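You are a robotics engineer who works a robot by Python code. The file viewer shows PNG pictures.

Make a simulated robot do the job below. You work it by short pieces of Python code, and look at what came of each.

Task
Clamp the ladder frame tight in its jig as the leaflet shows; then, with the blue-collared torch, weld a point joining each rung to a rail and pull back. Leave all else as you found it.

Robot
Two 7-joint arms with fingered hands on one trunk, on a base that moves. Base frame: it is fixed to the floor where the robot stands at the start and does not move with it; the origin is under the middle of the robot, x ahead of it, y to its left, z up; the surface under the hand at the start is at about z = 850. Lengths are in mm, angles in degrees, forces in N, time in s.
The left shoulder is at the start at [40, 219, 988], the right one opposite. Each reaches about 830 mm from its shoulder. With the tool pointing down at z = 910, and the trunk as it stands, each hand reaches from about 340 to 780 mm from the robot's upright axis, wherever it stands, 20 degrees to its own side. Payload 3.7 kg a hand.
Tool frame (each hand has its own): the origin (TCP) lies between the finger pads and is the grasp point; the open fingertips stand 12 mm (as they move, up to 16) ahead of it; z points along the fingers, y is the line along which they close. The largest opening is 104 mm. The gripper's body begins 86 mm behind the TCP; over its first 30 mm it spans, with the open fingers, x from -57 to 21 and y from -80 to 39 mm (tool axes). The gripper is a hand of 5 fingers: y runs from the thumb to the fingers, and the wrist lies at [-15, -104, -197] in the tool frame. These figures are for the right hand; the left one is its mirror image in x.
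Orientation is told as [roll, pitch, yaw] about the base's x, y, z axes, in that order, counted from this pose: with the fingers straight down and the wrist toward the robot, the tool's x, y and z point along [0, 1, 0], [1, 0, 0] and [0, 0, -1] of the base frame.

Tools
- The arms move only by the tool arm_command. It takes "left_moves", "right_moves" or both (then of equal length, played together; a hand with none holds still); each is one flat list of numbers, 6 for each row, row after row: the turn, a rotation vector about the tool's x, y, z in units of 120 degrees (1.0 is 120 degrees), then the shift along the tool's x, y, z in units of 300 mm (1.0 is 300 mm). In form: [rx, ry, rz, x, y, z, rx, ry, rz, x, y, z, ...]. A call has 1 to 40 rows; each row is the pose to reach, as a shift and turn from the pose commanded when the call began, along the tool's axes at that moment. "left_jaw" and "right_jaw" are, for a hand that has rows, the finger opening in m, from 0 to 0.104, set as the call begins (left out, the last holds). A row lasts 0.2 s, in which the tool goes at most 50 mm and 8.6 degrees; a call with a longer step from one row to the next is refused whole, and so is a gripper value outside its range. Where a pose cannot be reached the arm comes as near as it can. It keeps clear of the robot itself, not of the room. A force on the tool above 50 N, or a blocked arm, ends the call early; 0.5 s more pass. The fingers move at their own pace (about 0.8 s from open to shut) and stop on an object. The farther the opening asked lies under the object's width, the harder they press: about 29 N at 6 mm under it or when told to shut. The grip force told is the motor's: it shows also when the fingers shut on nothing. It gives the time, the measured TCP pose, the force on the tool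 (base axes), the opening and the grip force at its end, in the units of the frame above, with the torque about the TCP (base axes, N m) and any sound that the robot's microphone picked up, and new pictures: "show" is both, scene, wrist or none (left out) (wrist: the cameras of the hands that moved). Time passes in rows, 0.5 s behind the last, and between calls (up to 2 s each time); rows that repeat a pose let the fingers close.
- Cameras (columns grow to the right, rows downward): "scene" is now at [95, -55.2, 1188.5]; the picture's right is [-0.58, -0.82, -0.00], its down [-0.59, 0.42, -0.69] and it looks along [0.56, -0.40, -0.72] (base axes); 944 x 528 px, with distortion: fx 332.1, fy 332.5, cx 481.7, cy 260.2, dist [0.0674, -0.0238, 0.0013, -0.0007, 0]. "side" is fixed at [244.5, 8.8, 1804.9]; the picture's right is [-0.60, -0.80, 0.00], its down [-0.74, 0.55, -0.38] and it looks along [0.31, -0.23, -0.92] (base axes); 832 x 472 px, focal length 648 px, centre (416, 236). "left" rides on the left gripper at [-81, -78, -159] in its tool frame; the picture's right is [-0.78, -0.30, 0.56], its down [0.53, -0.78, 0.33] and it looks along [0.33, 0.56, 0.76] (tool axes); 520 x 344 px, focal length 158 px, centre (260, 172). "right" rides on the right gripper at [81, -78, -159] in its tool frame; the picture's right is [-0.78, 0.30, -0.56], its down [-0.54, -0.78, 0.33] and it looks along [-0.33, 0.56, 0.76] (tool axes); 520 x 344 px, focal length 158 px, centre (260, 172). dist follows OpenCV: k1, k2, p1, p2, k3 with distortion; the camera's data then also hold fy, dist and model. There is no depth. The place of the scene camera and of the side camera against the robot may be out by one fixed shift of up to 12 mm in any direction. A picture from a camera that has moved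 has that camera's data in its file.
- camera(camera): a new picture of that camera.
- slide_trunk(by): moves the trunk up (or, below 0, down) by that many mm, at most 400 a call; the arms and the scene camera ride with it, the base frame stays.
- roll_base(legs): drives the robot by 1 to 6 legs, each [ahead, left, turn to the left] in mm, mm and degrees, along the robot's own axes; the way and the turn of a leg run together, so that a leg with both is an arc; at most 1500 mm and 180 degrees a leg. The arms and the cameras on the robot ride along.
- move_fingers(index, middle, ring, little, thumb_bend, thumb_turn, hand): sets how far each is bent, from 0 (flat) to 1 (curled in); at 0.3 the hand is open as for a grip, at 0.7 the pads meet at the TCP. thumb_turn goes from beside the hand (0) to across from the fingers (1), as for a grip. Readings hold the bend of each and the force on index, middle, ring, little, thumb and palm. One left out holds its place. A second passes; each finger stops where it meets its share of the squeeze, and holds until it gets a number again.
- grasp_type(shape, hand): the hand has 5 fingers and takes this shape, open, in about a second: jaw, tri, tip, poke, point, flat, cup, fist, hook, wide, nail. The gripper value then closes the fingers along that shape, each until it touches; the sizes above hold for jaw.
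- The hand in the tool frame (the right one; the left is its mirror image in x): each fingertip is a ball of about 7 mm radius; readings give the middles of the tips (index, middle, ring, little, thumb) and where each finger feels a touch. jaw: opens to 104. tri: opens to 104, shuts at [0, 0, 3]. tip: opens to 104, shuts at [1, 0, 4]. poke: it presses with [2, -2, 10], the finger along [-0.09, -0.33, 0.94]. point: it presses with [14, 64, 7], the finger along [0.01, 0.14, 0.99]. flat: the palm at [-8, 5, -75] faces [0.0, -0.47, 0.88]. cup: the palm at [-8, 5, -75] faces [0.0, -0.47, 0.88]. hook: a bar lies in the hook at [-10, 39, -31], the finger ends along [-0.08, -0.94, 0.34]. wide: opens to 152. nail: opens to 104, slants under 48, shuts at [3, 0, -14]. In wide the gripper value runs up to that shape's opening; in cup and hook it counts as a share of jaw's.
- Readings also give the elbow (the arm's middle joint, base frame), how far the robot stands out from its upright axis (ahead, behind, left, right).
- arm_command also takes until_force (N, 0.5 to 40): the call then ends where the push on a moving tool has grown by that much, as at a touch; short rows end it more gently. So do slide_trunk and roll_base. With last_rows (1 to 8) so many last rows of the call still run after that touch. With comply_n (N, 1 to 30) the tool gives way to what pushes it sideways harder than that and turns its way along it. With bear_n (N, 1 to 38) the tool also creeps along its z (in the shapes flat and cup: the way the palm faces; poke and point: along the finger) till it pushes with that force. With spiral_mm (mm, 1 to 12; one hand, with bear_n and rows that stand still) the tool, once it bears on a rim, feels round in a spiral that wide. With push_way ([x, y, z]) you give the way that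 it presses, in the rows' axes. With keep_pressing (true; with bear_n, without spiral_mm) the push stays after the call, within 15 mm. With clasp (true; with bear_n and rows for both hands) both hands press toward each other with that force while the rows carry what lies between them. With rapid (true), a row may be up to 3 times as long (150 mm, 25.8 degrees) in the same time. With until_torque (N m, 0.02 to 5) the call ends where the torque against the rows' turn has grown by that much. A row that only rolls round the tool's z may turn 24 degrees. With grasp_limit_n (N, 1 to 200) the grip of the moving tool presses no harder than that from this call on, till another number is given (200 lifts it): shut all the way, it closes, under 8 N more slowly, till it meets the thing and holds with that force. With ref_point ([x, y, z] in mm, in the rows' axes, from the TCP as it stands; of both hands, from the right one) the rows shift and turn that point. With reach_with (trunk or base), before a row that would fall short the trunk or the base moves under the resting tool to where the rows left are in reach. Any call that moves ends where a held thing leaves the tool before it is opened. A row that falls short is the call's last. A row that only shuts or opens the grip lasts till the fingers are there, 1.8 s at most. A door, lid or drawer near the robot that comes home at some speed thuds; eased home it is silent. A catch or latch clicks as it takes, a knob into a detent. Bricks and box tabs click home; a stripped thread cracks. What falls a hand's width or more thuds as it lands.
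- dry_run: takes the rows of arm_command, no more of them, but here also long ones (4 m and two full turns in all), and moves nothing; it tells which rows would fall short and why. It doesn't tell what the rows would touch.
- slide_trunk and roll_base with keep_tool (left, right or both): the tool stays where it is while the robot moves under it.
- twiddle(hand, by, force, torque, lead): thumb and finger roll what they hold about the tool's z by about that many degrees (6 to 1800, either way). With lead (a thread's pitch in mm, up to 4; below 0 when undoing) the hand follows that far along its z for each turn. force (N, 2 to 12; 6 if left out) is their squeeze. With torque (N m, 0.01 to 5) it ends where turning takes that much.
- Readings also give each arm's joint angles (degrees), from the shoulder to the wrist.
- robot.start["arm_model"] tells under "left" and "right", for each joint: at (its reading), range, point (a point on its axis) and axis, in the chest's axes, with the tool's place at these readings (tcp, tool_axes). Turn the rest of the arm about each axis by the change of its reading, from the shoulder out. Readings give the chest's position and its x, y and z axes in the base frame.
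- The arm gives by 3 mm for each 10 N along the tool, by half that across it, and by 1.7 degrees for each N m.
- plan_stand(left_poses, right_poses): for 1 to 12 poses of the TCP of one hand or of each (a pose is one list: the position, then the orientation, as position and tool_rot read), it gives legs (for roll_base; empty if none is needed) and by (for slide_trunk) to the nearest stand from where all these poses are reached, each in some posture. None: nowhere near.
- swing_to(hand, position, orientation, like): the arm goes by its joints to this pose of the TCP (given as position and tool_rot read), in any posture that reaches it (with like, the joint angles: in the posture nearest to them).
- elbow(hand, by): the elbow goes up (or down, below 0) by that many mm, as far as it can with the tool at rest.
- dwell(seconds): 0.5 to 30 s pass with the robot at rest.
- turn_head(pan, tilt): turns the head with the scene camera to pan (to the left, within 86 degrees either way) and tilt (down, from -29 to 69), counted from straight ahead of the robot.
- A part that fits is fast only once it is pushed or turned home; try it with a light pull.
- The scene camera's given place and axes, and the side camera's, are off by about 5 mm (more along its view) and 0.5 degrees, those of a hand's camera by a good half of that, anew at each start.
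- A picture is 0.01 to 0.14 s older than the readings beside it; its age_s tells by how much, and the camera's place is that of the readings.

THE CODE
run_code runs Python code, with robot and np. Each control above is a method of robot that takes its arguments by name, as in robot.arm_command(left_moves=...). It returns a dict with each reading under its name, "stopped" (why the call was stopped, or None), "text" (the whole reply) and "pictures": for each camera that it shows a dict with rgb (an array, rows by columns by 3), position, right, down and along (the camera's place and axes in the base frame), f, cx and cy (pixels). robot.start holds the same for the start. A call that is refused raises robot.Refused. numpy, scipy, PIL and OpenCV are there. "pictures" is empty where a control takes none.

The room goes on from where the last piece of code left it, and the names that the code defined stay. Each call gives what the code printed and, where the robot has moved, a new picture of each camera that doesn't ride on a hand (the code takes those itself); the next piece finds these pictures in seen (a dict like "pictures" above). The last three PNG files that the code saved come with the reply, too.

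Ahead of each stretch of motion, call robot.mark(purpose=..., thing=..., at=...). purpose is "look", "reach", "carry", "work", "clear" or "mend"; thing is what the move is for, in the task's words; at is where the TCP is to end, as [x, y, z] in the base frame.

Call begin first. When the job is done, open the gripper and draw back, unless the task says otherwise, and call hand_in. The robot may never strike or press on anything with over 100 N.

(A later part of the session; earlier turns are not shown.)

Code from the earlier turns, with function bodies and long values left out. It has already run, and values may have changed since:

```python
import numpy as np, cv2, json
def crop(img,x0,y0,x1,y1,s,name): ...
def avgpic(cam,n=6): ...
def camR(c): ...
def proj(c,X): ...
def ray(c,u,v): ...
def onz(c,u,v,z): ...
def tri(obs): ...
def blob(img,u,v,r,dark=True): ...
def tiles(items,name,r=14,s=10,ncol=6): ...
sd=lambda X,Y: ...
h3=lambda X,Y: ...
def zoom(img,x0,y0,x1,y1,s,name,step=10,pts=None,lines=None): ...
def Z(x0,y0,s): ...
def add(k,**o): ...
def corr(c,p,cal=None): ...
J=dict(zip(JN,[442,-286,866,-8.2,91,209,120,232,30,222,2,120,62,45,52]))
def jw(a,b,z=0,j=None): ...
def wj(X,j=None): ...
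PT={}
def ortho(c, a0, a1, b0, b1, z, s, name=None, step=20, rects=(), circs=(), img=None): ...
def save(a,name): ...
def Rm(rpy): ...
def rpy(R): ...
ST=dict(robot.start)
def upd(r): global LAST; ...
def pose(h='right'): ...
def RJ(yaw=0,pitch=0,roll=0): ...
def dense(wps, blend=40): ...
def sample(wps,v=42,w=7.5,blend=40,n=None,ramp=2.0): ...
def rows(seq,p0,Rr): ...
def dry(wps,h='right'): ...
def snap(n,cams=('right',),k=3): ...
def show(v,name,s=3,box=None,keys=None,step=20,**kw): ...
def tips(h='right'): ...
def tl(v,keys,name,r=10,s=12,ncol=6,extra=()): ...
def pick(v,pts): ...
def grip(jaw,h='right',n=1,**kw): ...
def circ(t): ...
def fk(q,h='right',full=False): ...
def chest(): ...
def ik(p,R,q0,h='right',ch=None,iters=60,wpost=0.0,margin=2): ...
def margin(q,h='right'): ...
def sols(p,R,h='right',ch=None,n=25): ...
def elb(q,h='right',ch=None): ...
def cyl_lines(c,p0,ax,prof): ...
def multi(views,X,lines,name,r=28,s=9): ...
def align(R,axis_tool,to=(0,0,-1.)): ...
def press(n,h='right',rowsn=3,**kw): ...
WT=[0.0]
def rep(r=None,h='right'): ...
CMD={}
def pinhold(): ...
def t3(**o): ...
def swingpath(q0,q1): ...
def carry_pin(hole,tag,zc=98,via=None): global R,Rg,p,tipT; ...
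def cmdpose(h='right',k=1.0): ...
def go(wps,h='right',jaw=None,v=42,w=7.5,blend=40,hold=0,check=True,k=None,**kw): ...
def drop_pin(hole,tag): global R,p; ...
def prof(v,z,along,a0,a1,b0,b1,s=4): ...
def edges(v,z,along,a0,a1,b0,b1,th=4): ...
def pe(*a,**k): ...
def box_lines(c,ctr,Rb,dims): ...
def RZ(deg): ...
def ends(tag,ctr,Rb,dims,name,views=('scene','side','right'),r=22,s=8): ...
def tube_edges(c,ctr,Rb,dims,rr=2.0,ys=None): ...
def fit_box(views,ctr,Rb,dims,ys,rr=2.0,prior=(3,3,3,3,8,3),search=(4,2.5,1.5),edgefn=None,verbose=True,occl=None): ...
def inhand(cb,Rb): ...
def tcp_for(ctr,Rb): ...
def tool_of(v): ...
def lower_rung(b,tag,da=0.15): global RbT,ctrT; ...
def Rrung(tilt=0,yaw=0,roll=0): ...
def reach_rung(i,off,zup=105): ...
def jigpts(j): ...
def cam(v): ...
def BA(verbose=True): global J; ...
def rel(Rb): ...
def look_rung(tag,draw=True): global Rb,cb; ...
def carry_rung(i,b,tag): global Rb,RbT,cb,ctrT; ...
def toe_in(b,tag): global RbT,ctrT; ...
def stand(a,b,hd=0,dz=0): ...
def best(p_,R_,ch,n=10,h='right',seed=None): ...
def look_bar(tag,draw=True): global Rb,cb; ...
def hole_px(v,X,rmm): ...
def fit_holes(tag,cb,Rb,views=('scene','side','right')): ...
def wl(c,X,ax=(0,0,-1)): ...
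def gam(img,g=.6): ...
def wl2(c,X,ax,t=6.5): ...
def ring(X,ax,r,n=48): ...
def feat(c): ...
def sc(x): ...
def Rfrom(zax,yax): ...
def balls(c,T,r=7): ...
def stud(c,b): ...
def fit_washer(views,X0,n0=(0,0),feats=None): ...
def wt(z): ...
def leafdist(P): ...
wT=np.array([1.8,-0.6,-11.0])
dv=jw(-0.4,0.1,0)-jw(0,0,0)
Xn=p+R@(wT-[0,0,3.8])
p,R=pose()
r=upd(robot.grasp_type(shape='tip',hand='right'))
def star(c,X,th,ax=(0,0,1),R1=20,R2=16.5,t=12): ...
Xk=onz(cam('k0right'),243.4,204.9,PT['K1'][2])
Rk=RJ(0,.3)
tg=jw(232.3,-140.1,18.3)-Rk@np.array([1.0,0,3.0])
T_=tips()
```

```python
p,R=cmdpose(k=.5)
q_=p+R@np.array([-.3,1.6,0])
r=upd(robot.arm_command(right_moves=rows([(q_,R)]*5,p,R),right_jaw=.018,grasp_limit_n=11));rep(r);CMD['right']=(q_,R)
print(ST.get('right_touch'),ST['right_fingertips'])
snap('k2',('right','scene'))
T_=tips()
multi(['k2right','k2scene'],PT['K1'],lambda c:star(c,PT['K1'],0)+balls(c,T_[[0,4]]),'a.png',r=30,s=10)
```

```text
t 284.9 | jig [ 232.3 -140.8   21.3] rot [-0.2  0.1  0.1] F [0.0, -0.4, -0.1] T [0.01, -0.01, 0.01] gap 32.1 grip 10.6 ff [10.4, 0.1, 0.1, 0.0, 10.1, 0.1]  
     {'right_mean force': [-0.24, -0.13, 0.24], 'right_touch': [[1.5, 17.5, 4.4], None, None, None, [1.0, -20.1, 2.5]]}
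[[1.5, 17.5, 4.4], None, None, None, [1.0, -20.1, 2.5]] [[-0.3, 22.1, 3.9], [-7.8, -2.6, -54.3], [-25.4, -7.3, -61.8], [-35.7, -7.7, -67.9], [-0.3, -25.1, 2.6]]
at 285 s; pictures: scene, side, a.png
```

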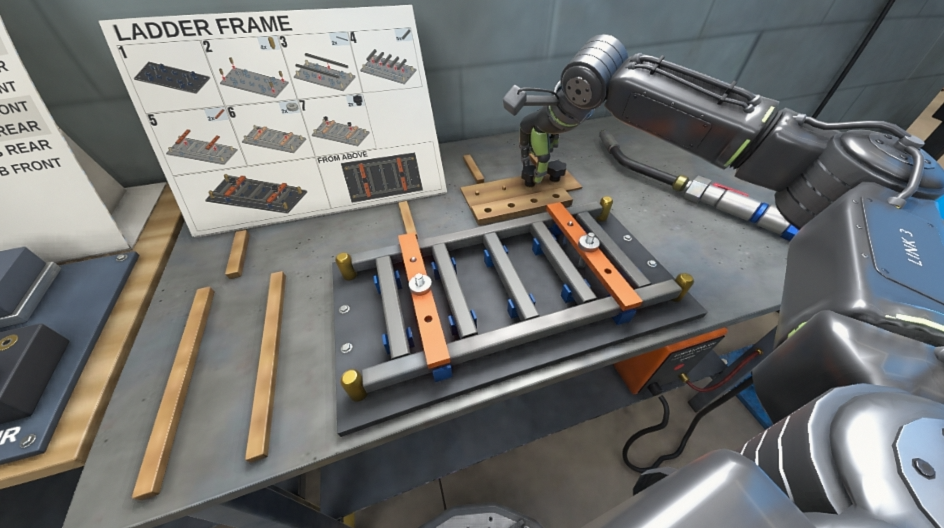

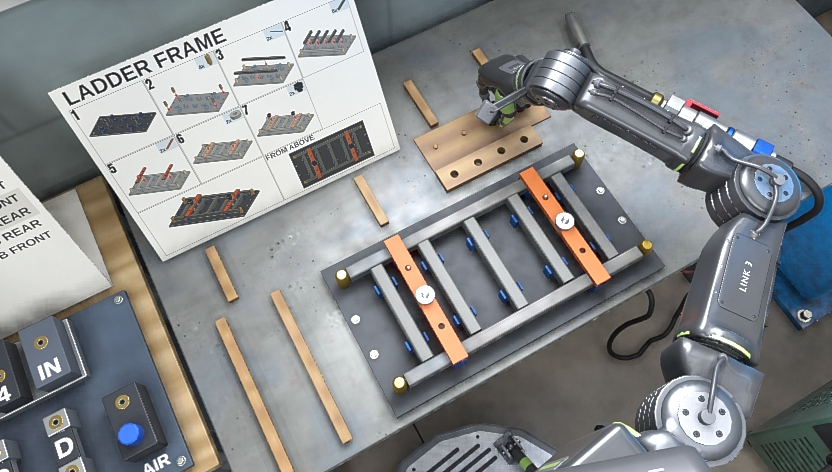

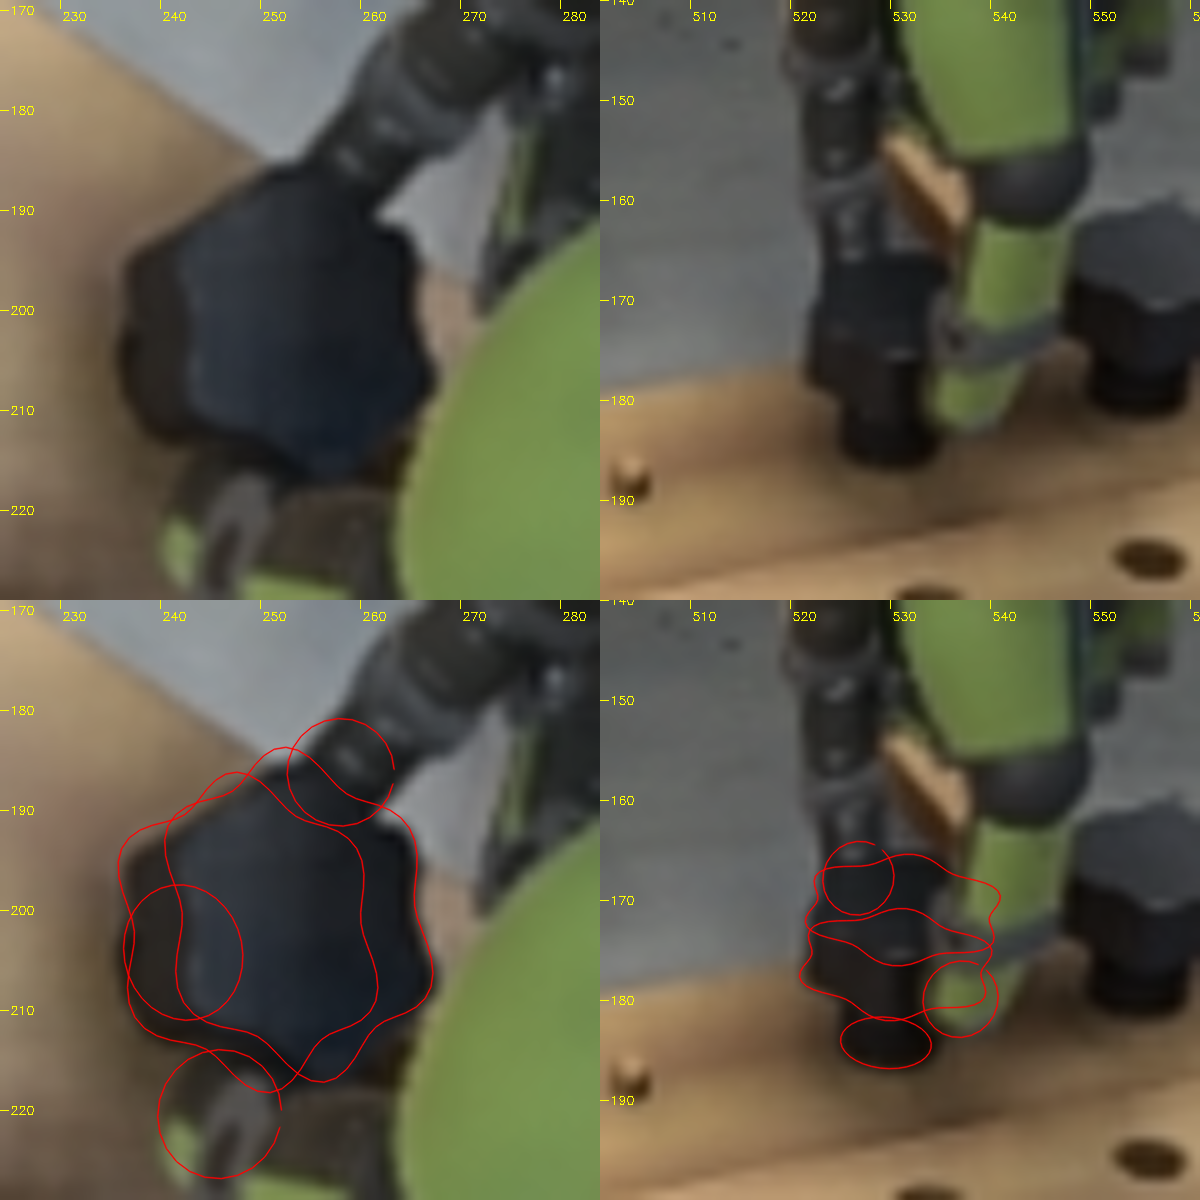

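```python
robot.mark(purpose='carry',thing='star knob 1',at=[float(x) for x in jw(0,120,88)])
WT[0]=.3
kT=np.array([1.0,-1.2,27.5])  # hub bottom centre in the tool
R9=RJ(100)
hov=jw(0,120,70.5)-R9@kT
print(best(hov,R9,chest()))
p,R=cmdpose(k=.3)
go([(p+[0,0,22],R,6),(jw(205,-115,100),RJ(12),45),(hov+[0,0,14],R9,14),(hov,R9)],v=32,w=7,k=.3)
print(ST.get('right_touch'),ST['right_fingertips'])
snap('k3',('right','scene','side'))
p,R=pose()
Xn=p+R@(kT-[0,0,30.2])
multi(['k3right','k3scene','k3side'],Xn-[0,0,15],lambda c:star(c,Xn,100,-R[:,2])+cyl_lines(c,Xn,R[:,2],[(12,10),(30.2,10)])+stud(c,120),'a.png',r=30,s=10)
```

```text
[110.18  51.1  -92.46 112.74 125.89 -65.11 -32.41]
t 289.5 | jig [  0.7 123.6  98.6] rot [ 0.  -0.2 99.8] F [-0.3, -0.4, -0.3] T [0.01, 0.01, -0.02] gap 31.6 grip 5.1 ff [5.2, 0.0, 0.0, 0.0, 5.1, 0.1]  
     {'right_touch': [[-0.7, 16.6, 4.2], None, None, None, [1.1, -19.8, 2.0]]}
[[-0.7, 16.6, 4.2], None, None, None, [1.1, -19.8, 2.0]] [[-0.3, 22.1, 3.9], [-8.8, -2.4, -56.9], [-25.3, -5.1, -64.4], [-36.9, -4.8, -70.1], [-2.0, -25.6, 3.2]]
at 290 s; pictures: scene, side, a.png
```

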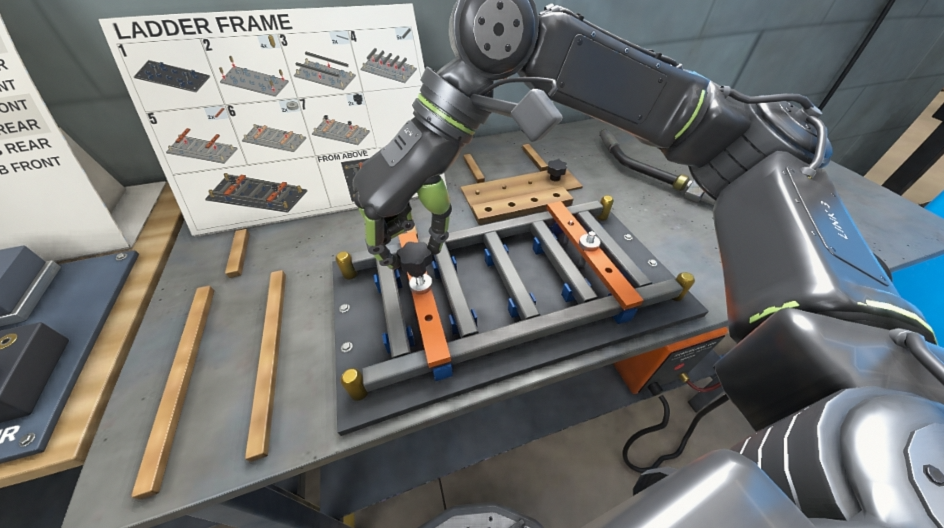

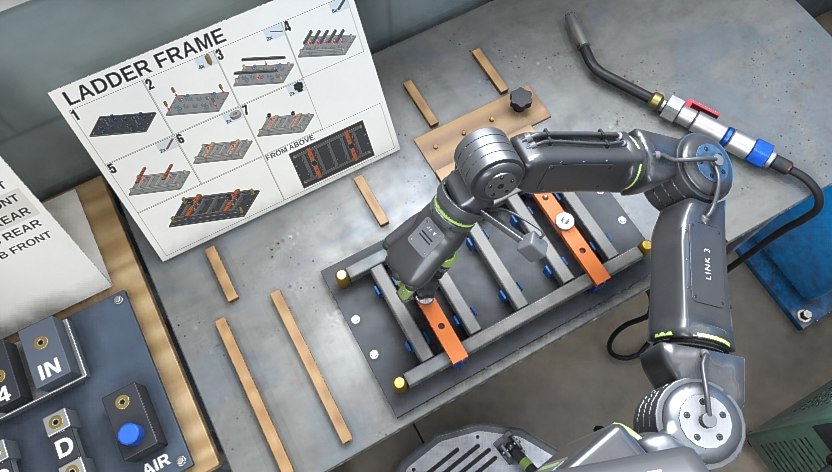

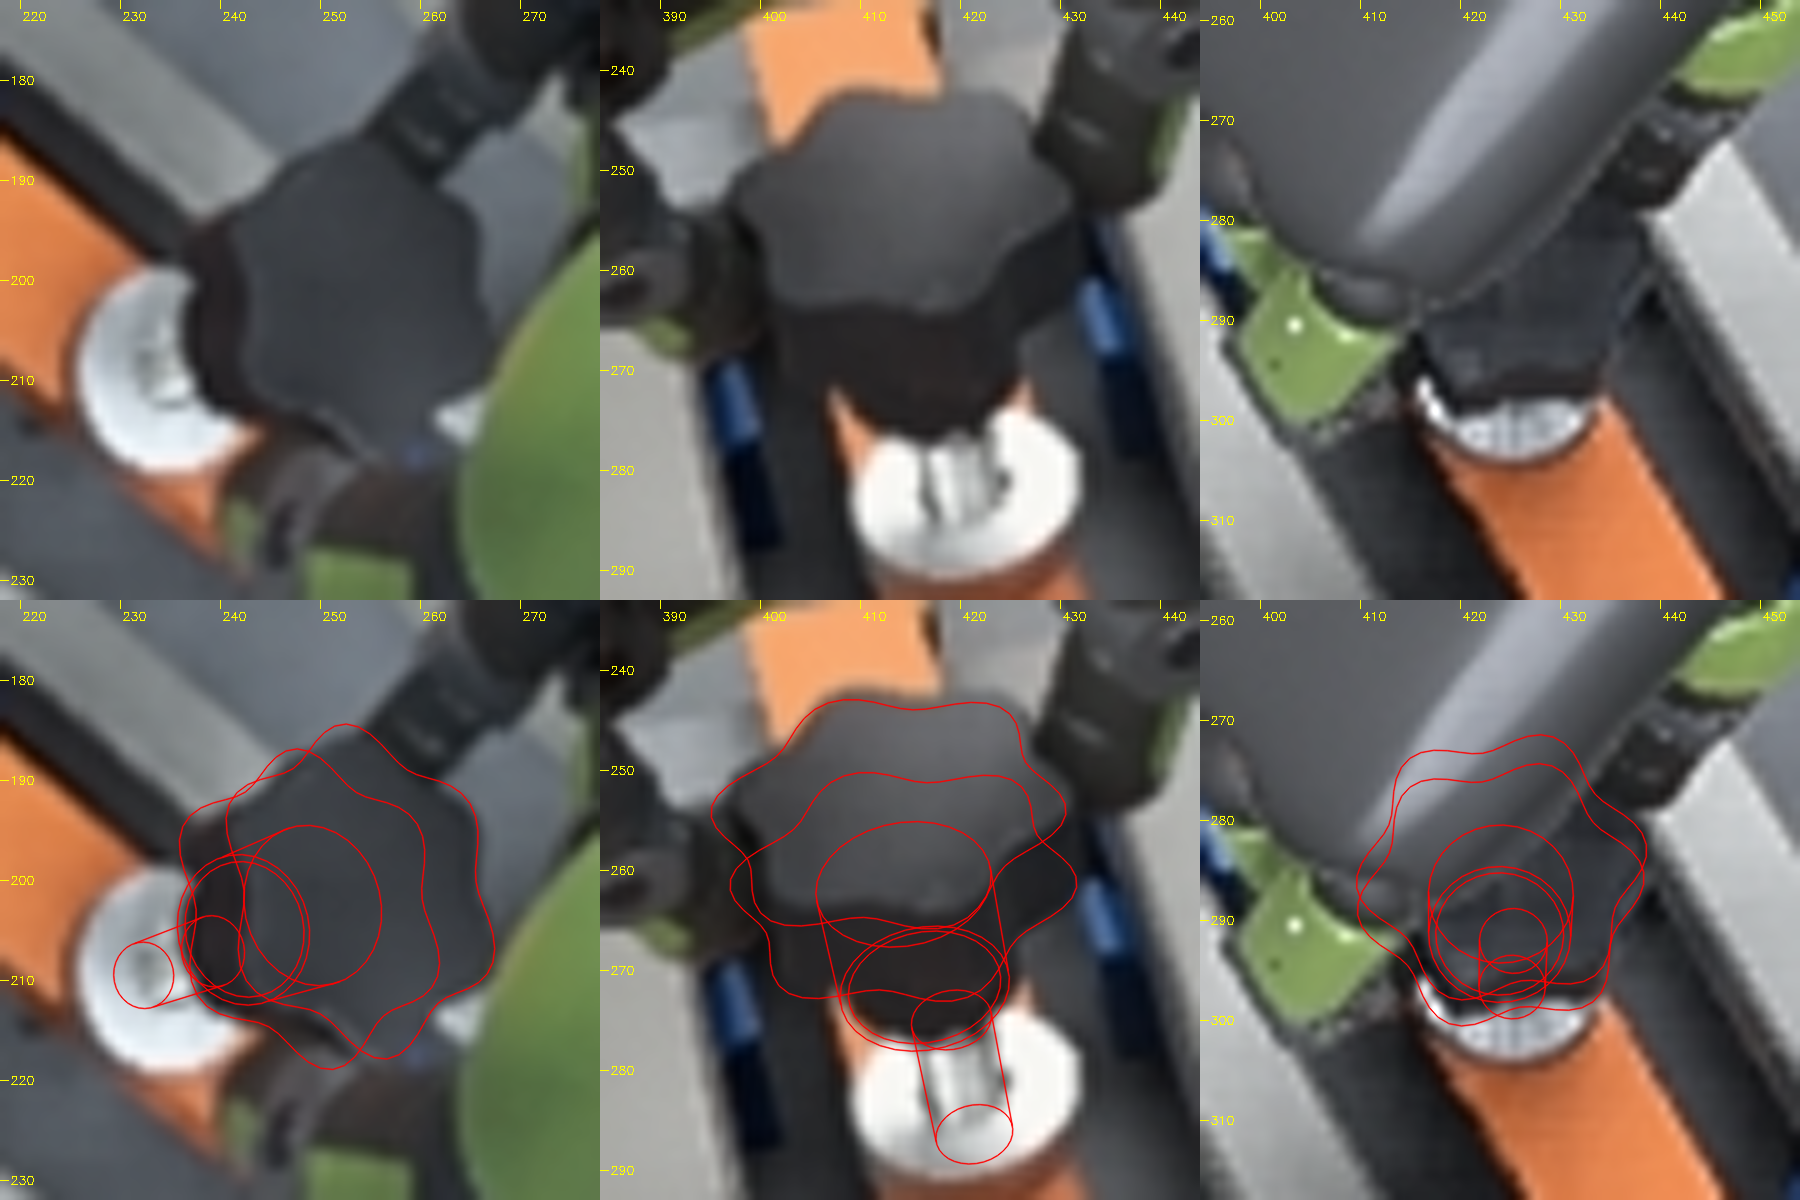

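```python
p,R=pose();Xn=p+R@(kT-[0,0,30.2]);print('kin top',wj(Xn),[proj(cam(v),Xn)[0].round(1) for v in('k3right','k3scene','k3side')])
us=proj(cam('k3side'),Xn)[0]
X,e=t3(k3scene=(414.0,253.0),k3side=tuple(us+[.7,-.9]));print(wj(X),e)
X3,e=t3(k3scene=(414.0,253.0),k3side=tuple(us+[.7,-.9]),k3right=(254.3,202.3));print(wj(X3),e)
print('stud by scene',wj(onz(cam('k3scene'),420.0,282.0,J['z']+50)),'hand',wj(onz(cam('k3right'),234.7,209,J['z']+50)),'knob by hand',wj(onz(cam('k3right'),254.3,202.3,X[2])))
multi(['k3right','k3scene','k3side'],X-[0,0,15],lambda c:star(c,X,100,-R[:,2],R1=19.3,R2=16.3)+cyl_lines(c,X,R[:,2],[(12,10),(30.2,10)])+stud(c,120),'a.png',r=30,s=10)
```

```text
kin top [ -0.05 122.2  101.28] [array([254.6, 200.6]), array([412.9, 254. ]), array([424.2, 284.6])]
[  0.41 120.81 102.06] [array([-0.,  0.]), array([ 0., -0.])]
[  0.84 120.6  101.21] [array([0.2, 0.3]), array([ 0. , -0.2]), array([ 0.2, -0.2])]
stud by scene [  1.06 120.62  50.  ] hand [  0.21 119.65  50.  ] knob by hand [  0.38 119.79 102.06]
at 290 s; pictures: a.png
```

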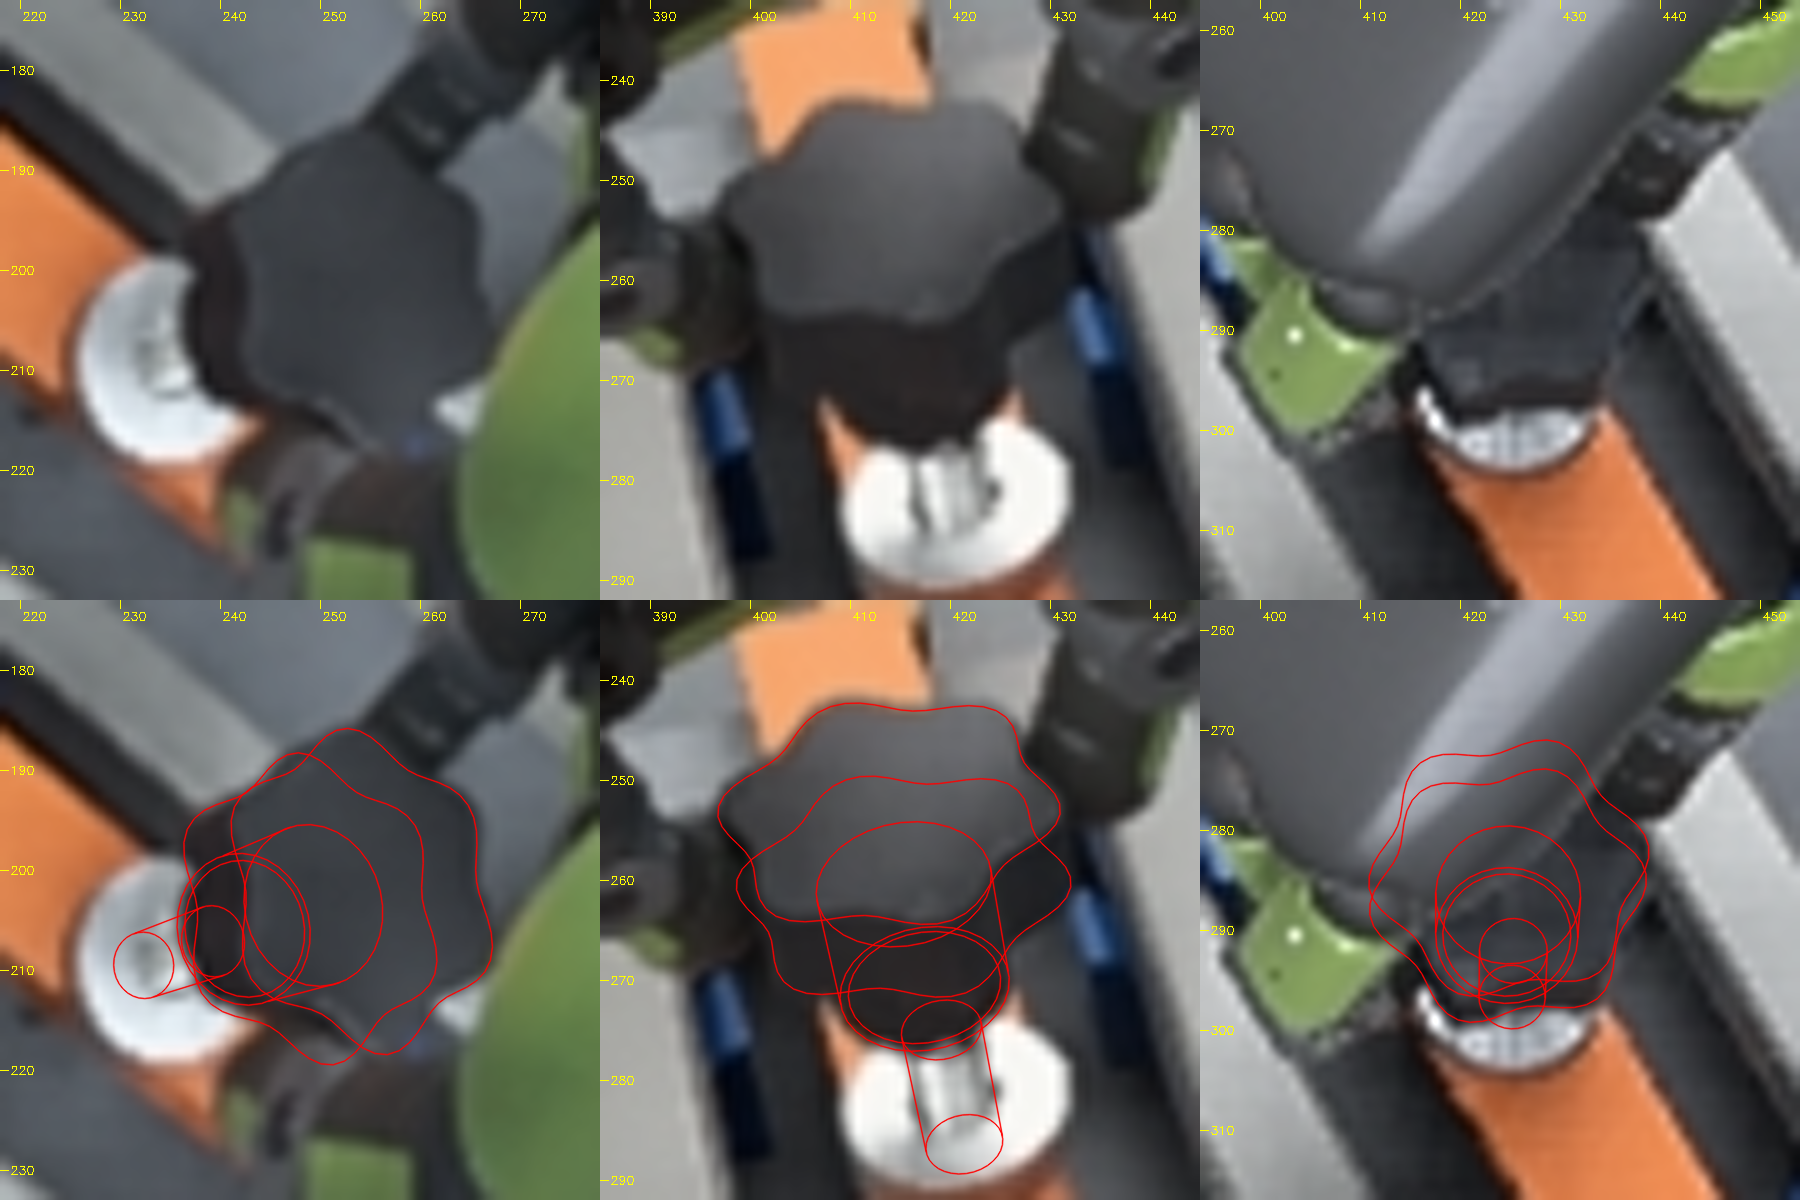

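```python
p,R=cmdpose(k=1)
kT=R.T@(jw(.45,120.5,71.8)-p);print(kT)
dv=jw(0.,-0.3,0)-jw(0,0,0)
go([(p+dv+[0,0,-4],R,2),(p+dv+[0,0,-22],R)],v=3.5,until_force=2.0,k=1)
print(ST.get('right_touch'))
snap('k4',('right','scene','side'))
p,R=pose();Xn=p+R@(kT-[0,0,30.2]);print(wj(Xn),'hub bottom',wj(p+R@kT))
multi(['k4right','k4scene','k4side'],Xn-[0,0,15],lambda c:star(c,Xn,100,-R[:,2],R1=19.3,R2=16.3)+cyl_lines(c,Xn,R[:,2],[(12,10),(30.2,10)])+stud(c,120),'a.png',r=30,s=10)
```

```text
[ 0.8  -3.06 26.78]
t 291.6 | jig [  1.1 120.9  83.2] rot [ 0.  -0.2 99.8] F [0.9, -1.2, 0.1] T [-0.01, 0.02, 0.0] gap 32.2 grip 6.6 ff [6.2, 0.1, 0.0, 0.0, 6.1, 0.1] | stop stopped in row 8 (right hand): the force on the tool changed by as much as was asked; the commanded pose now lies on the row's line, as far along as the tool got
     {'right_touch': [[-0.7, 17.6, 3.8], None, None, None, [0.8, -20.2, 2.8]]}
[[-0.7, 17.6, 3.8], None, None, None, [0.8, -20.2, 2.8]]
[  0.85 117.72  86.6 ] hub bottom [  0.84 117.83  56.4 ]
at 292 s; pictures: scene, side, a.png
```

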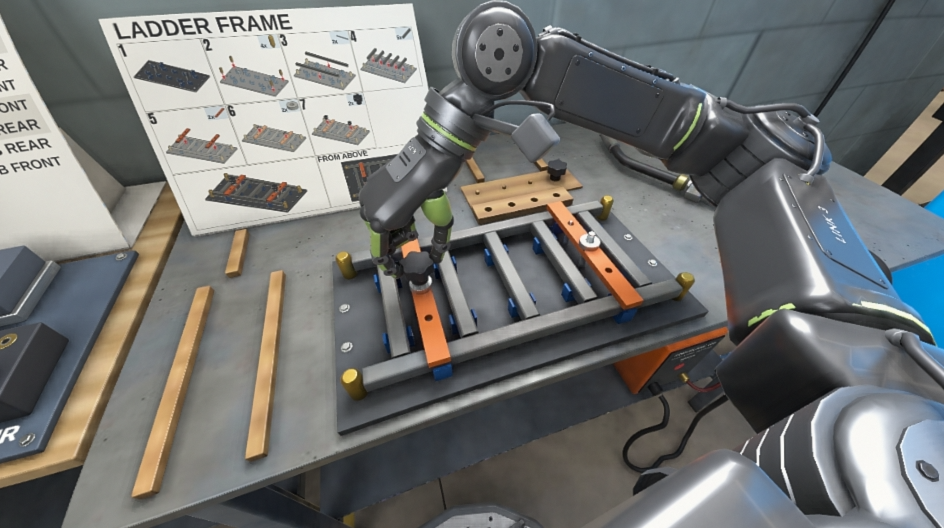

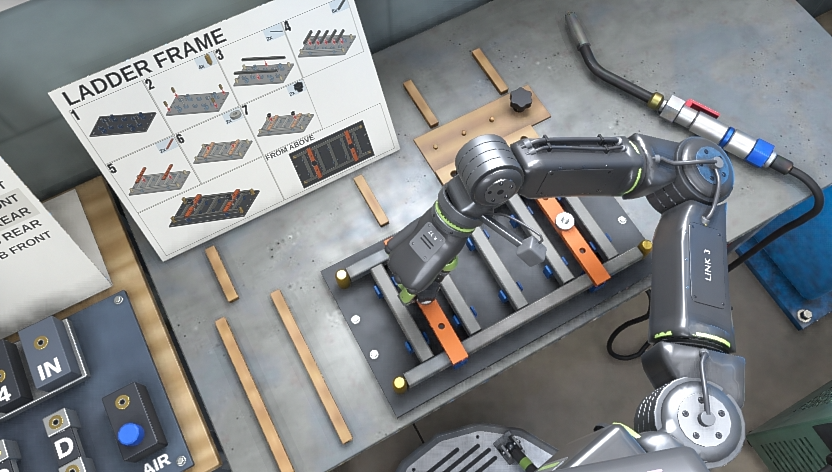

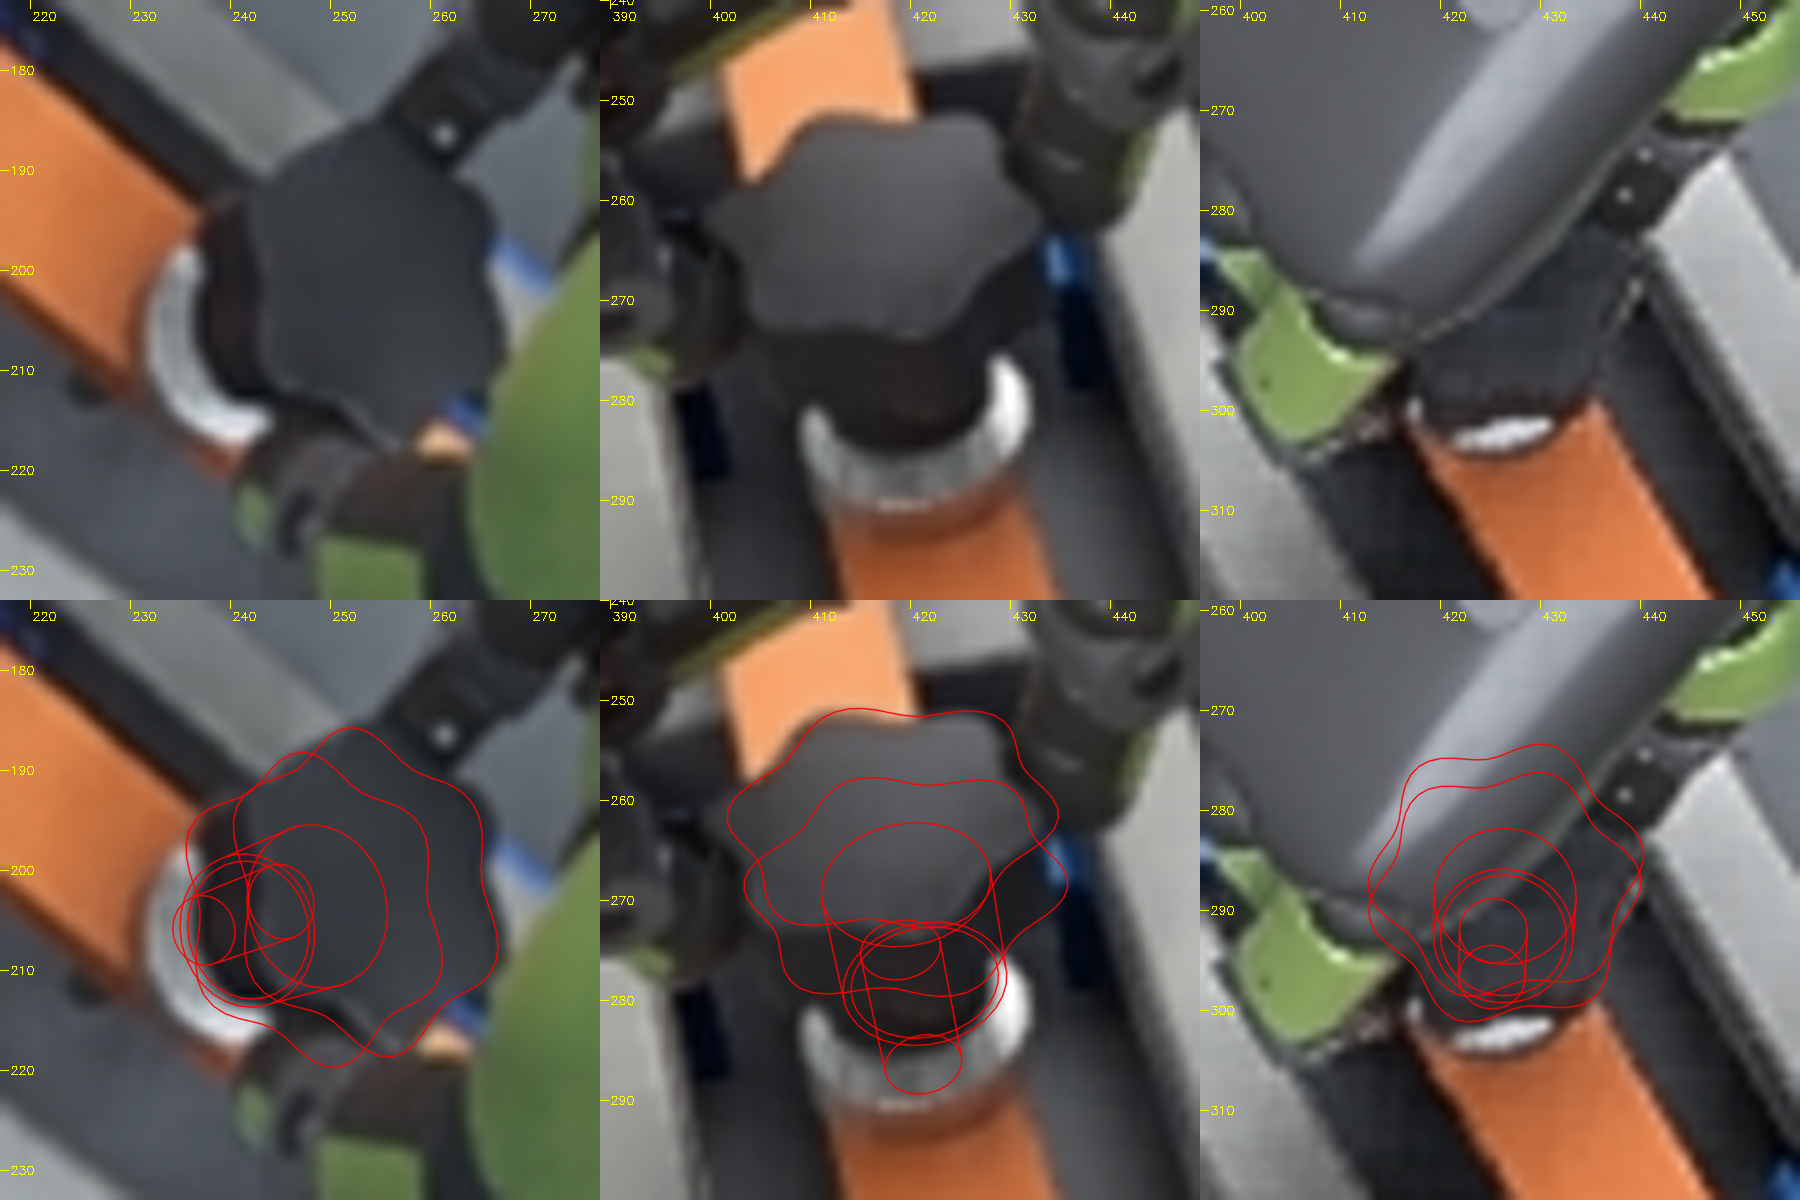

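```python
robot.mark(purpose='work',thing='star knob 1 (screw down)',at=[float(x) for x in jw(1,121,77)])
WT[0]=0
r=upd(robot.twiddle(hand='right',by=360,force=6,torque=0.2,lead=1.5));CMD['right']=None
print(r['text'][:900]);rep(r)
snap('k5',('right','scene','side'))
Xn=jw(.5,120.4,86)
multi(['k5right','k5scene','k5side'],Xn-[0,0,15],lambda c:star(c,Xn,100,R1=19.3,R2=16.3)+cyl_lines(c,Xn,(0,0,-1),[(12,10),(30.2,10)]),'a.png',r=30,s=10)
```

```text
time: 314.0
left_position: [384.4, 329.0, 1159.8]
left_tool_rot: [-0.1, 0.0, 0.0]
left_force: [1.3, 0.0, 0.6]
left_ft_torque: [0.01, -0.02, 0.0]
left_finger_gap: 103.6
left_grip_force: 0.1
left_shape: jaw
left_bend: [0.3, 0.3, 0.3, 0.3, 0.3, 0.97]
left_finger forces: [0.0, 0.0, 0.1, 0.0, 0.0, 0.0]
left_fingertips: [[-6.1, 58.0, 3.0], [11.3, 58.8, 4.0], [27.4, 60.1, 0.5], [43.1, 56.7, -19.5], [0.1, -59.3, 2.4]]
left_joint angles: [152.8, 78.4, -88.3, 104.6, 102.6, -114.6, 29.0]
left_elbow: [162.4, 455.3, 1116.1]
right_position: [460.9, -171.5, 945.6]
right_tool_rot: [0.0, -0.2, 91.6]
right_force: [0.1, -0.4, -0.1]
right_ft_torque: [0.0, -0.01, -0.01]
right_finger_gap: 34.3
right_grip_force: 0.1
right_shape: tip
right_bend: [0.56, 0.95, 0.97, 0.98, 0.6, 1.0]
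right_finger forces: [0.0, 0.0, 0.1, 0.1, 0.1, 0.0]
right_fingertips: [[10.5, 24.8, 3.9], [-8.3, -4.1, -50.2], [-25.4, -4.8, -58.9], 
t 314.0 | jig [  0.7 120.7  82.8] rot [ 0.  -0.2 99.8] F [0.1, -0.4, -0.1] T [0.0, -0.01, -0.01] gap 34.3 grip 0.1 ff [0.0, 0.0, 0.1, 0.1, 0.1, 0.0]  
     {'fingers rolled': 359.0, 'strokes': 11}
at 314 s; pictures: scene, side, a.png
```

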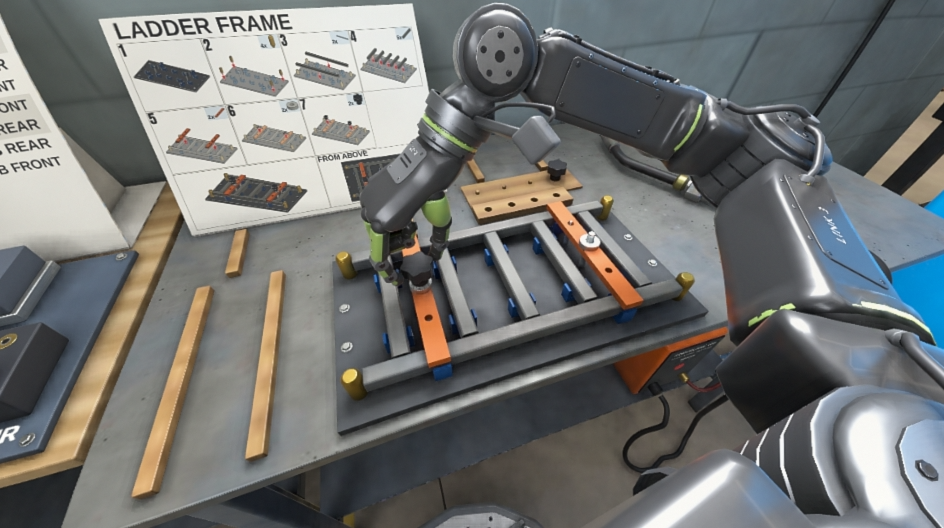

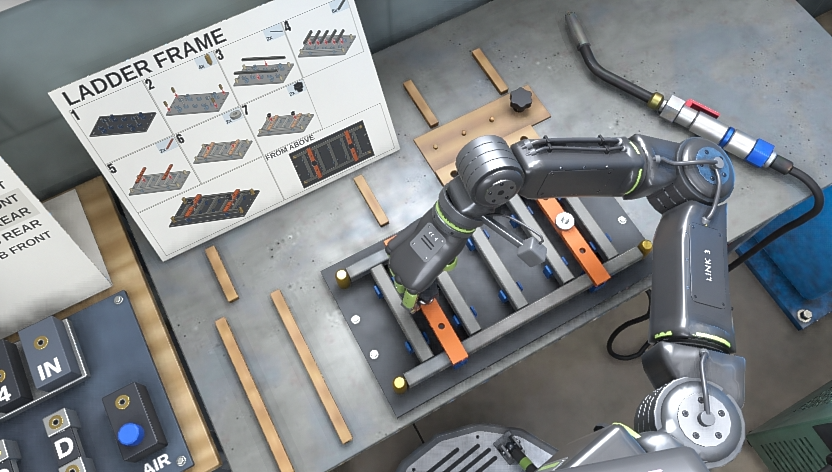

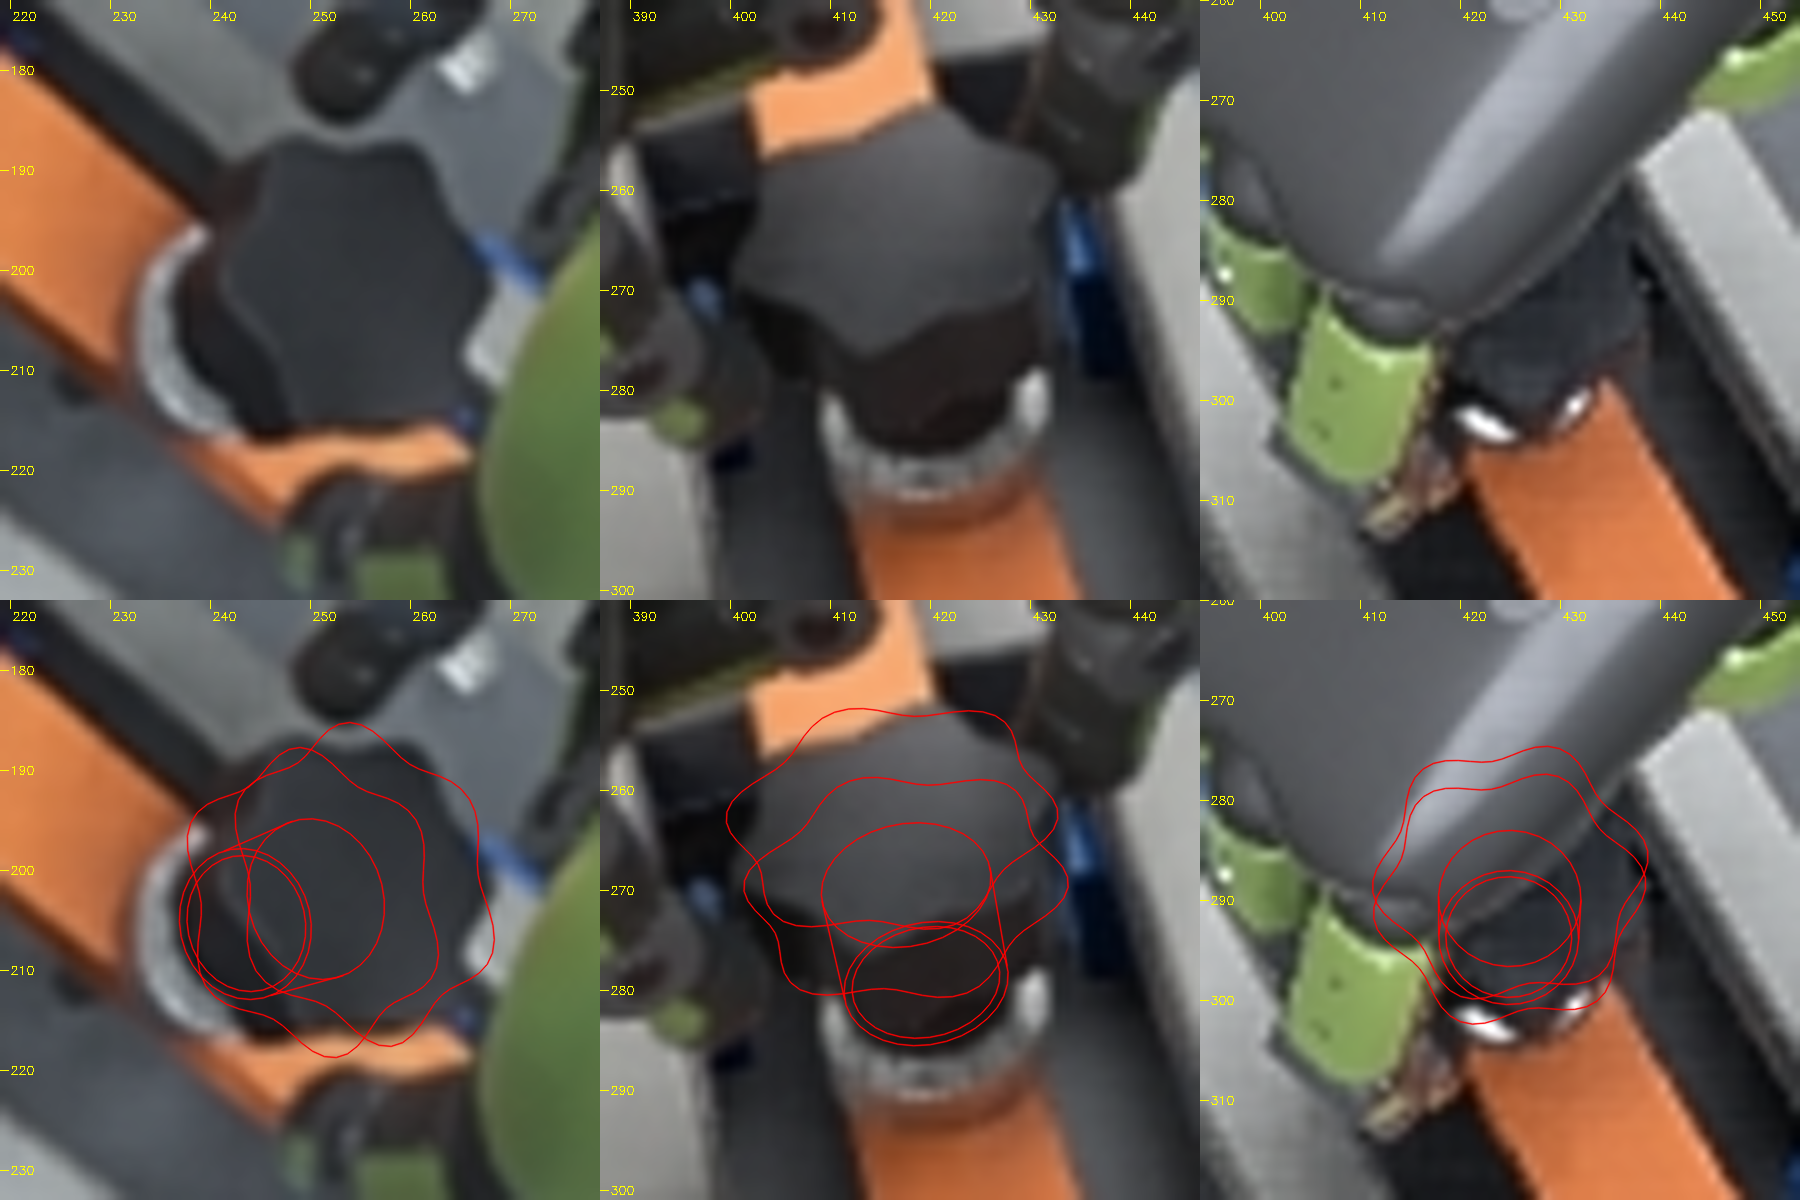

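```python
r=upd(robot.twiddle(hand='right',by=900,force=7,torque=0.2,lead=2.0));CMD['right']=None
rep(r);print({k:v for k,v in r.items() if not k.startswith('left') and not k.startswith('right') and k not in('text','pictures','arm_model')})
snap('k6',('right','scene','side'))
Xn=jw(.5,120.4,80.2)
multi(['k6right','k6scene','k6side'],Xn-[0,0,15],lambda c:star(c,Xn,100,R1=19.3,R2=16.3)+cyl_lines(c,Xn,(0,0,-1),[(12,10),(30.2,10)])+wl2(c,jw(.8,120.4,50),(0,0,-1),7.7),'a.png',r=30,s=10)
```

```text
t 373.8 | jig [  0.2 120.4  79.3] rot [ 0.2  0.2 74.9] F [0.0, 0.3, -0.1] T [-0.01, 0.01, 0.03] gap 45.0 grip 0.1 ff [0.0, 0.0, 0.0, 0.0, 0.0, 0.0] | stop the twist at the wrist rose to the torque asked for
     {'right_mean force': [0.33, -0.23, -0.24], 'fingers rolled': 782.0, 'strokes': 22}
{'stopped': 'the twist at the wrist rose to the torque asked for', 'time': 373.8, 'trunk travel left (down, up)': [-276.0, 195.0], 'robot x, y, heading': [88.0, -72.2, -0.0], 'stands out': [441.0, 409.0, 590.0, 531.0], 'chest position': [86.4, -70.1, 1038.4], 'chest axes': [[1.0, 0.0001, -0.0004], [-0.0001, 1.0, -0.0008], [0.0004, 0.0008, 1.0]], 'head pan, tilt': [-27.1, 46.1], 'fingers rolled': 782.0, 'strokes': 22}
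at 374 s; pictures: scene, side, a.png
```

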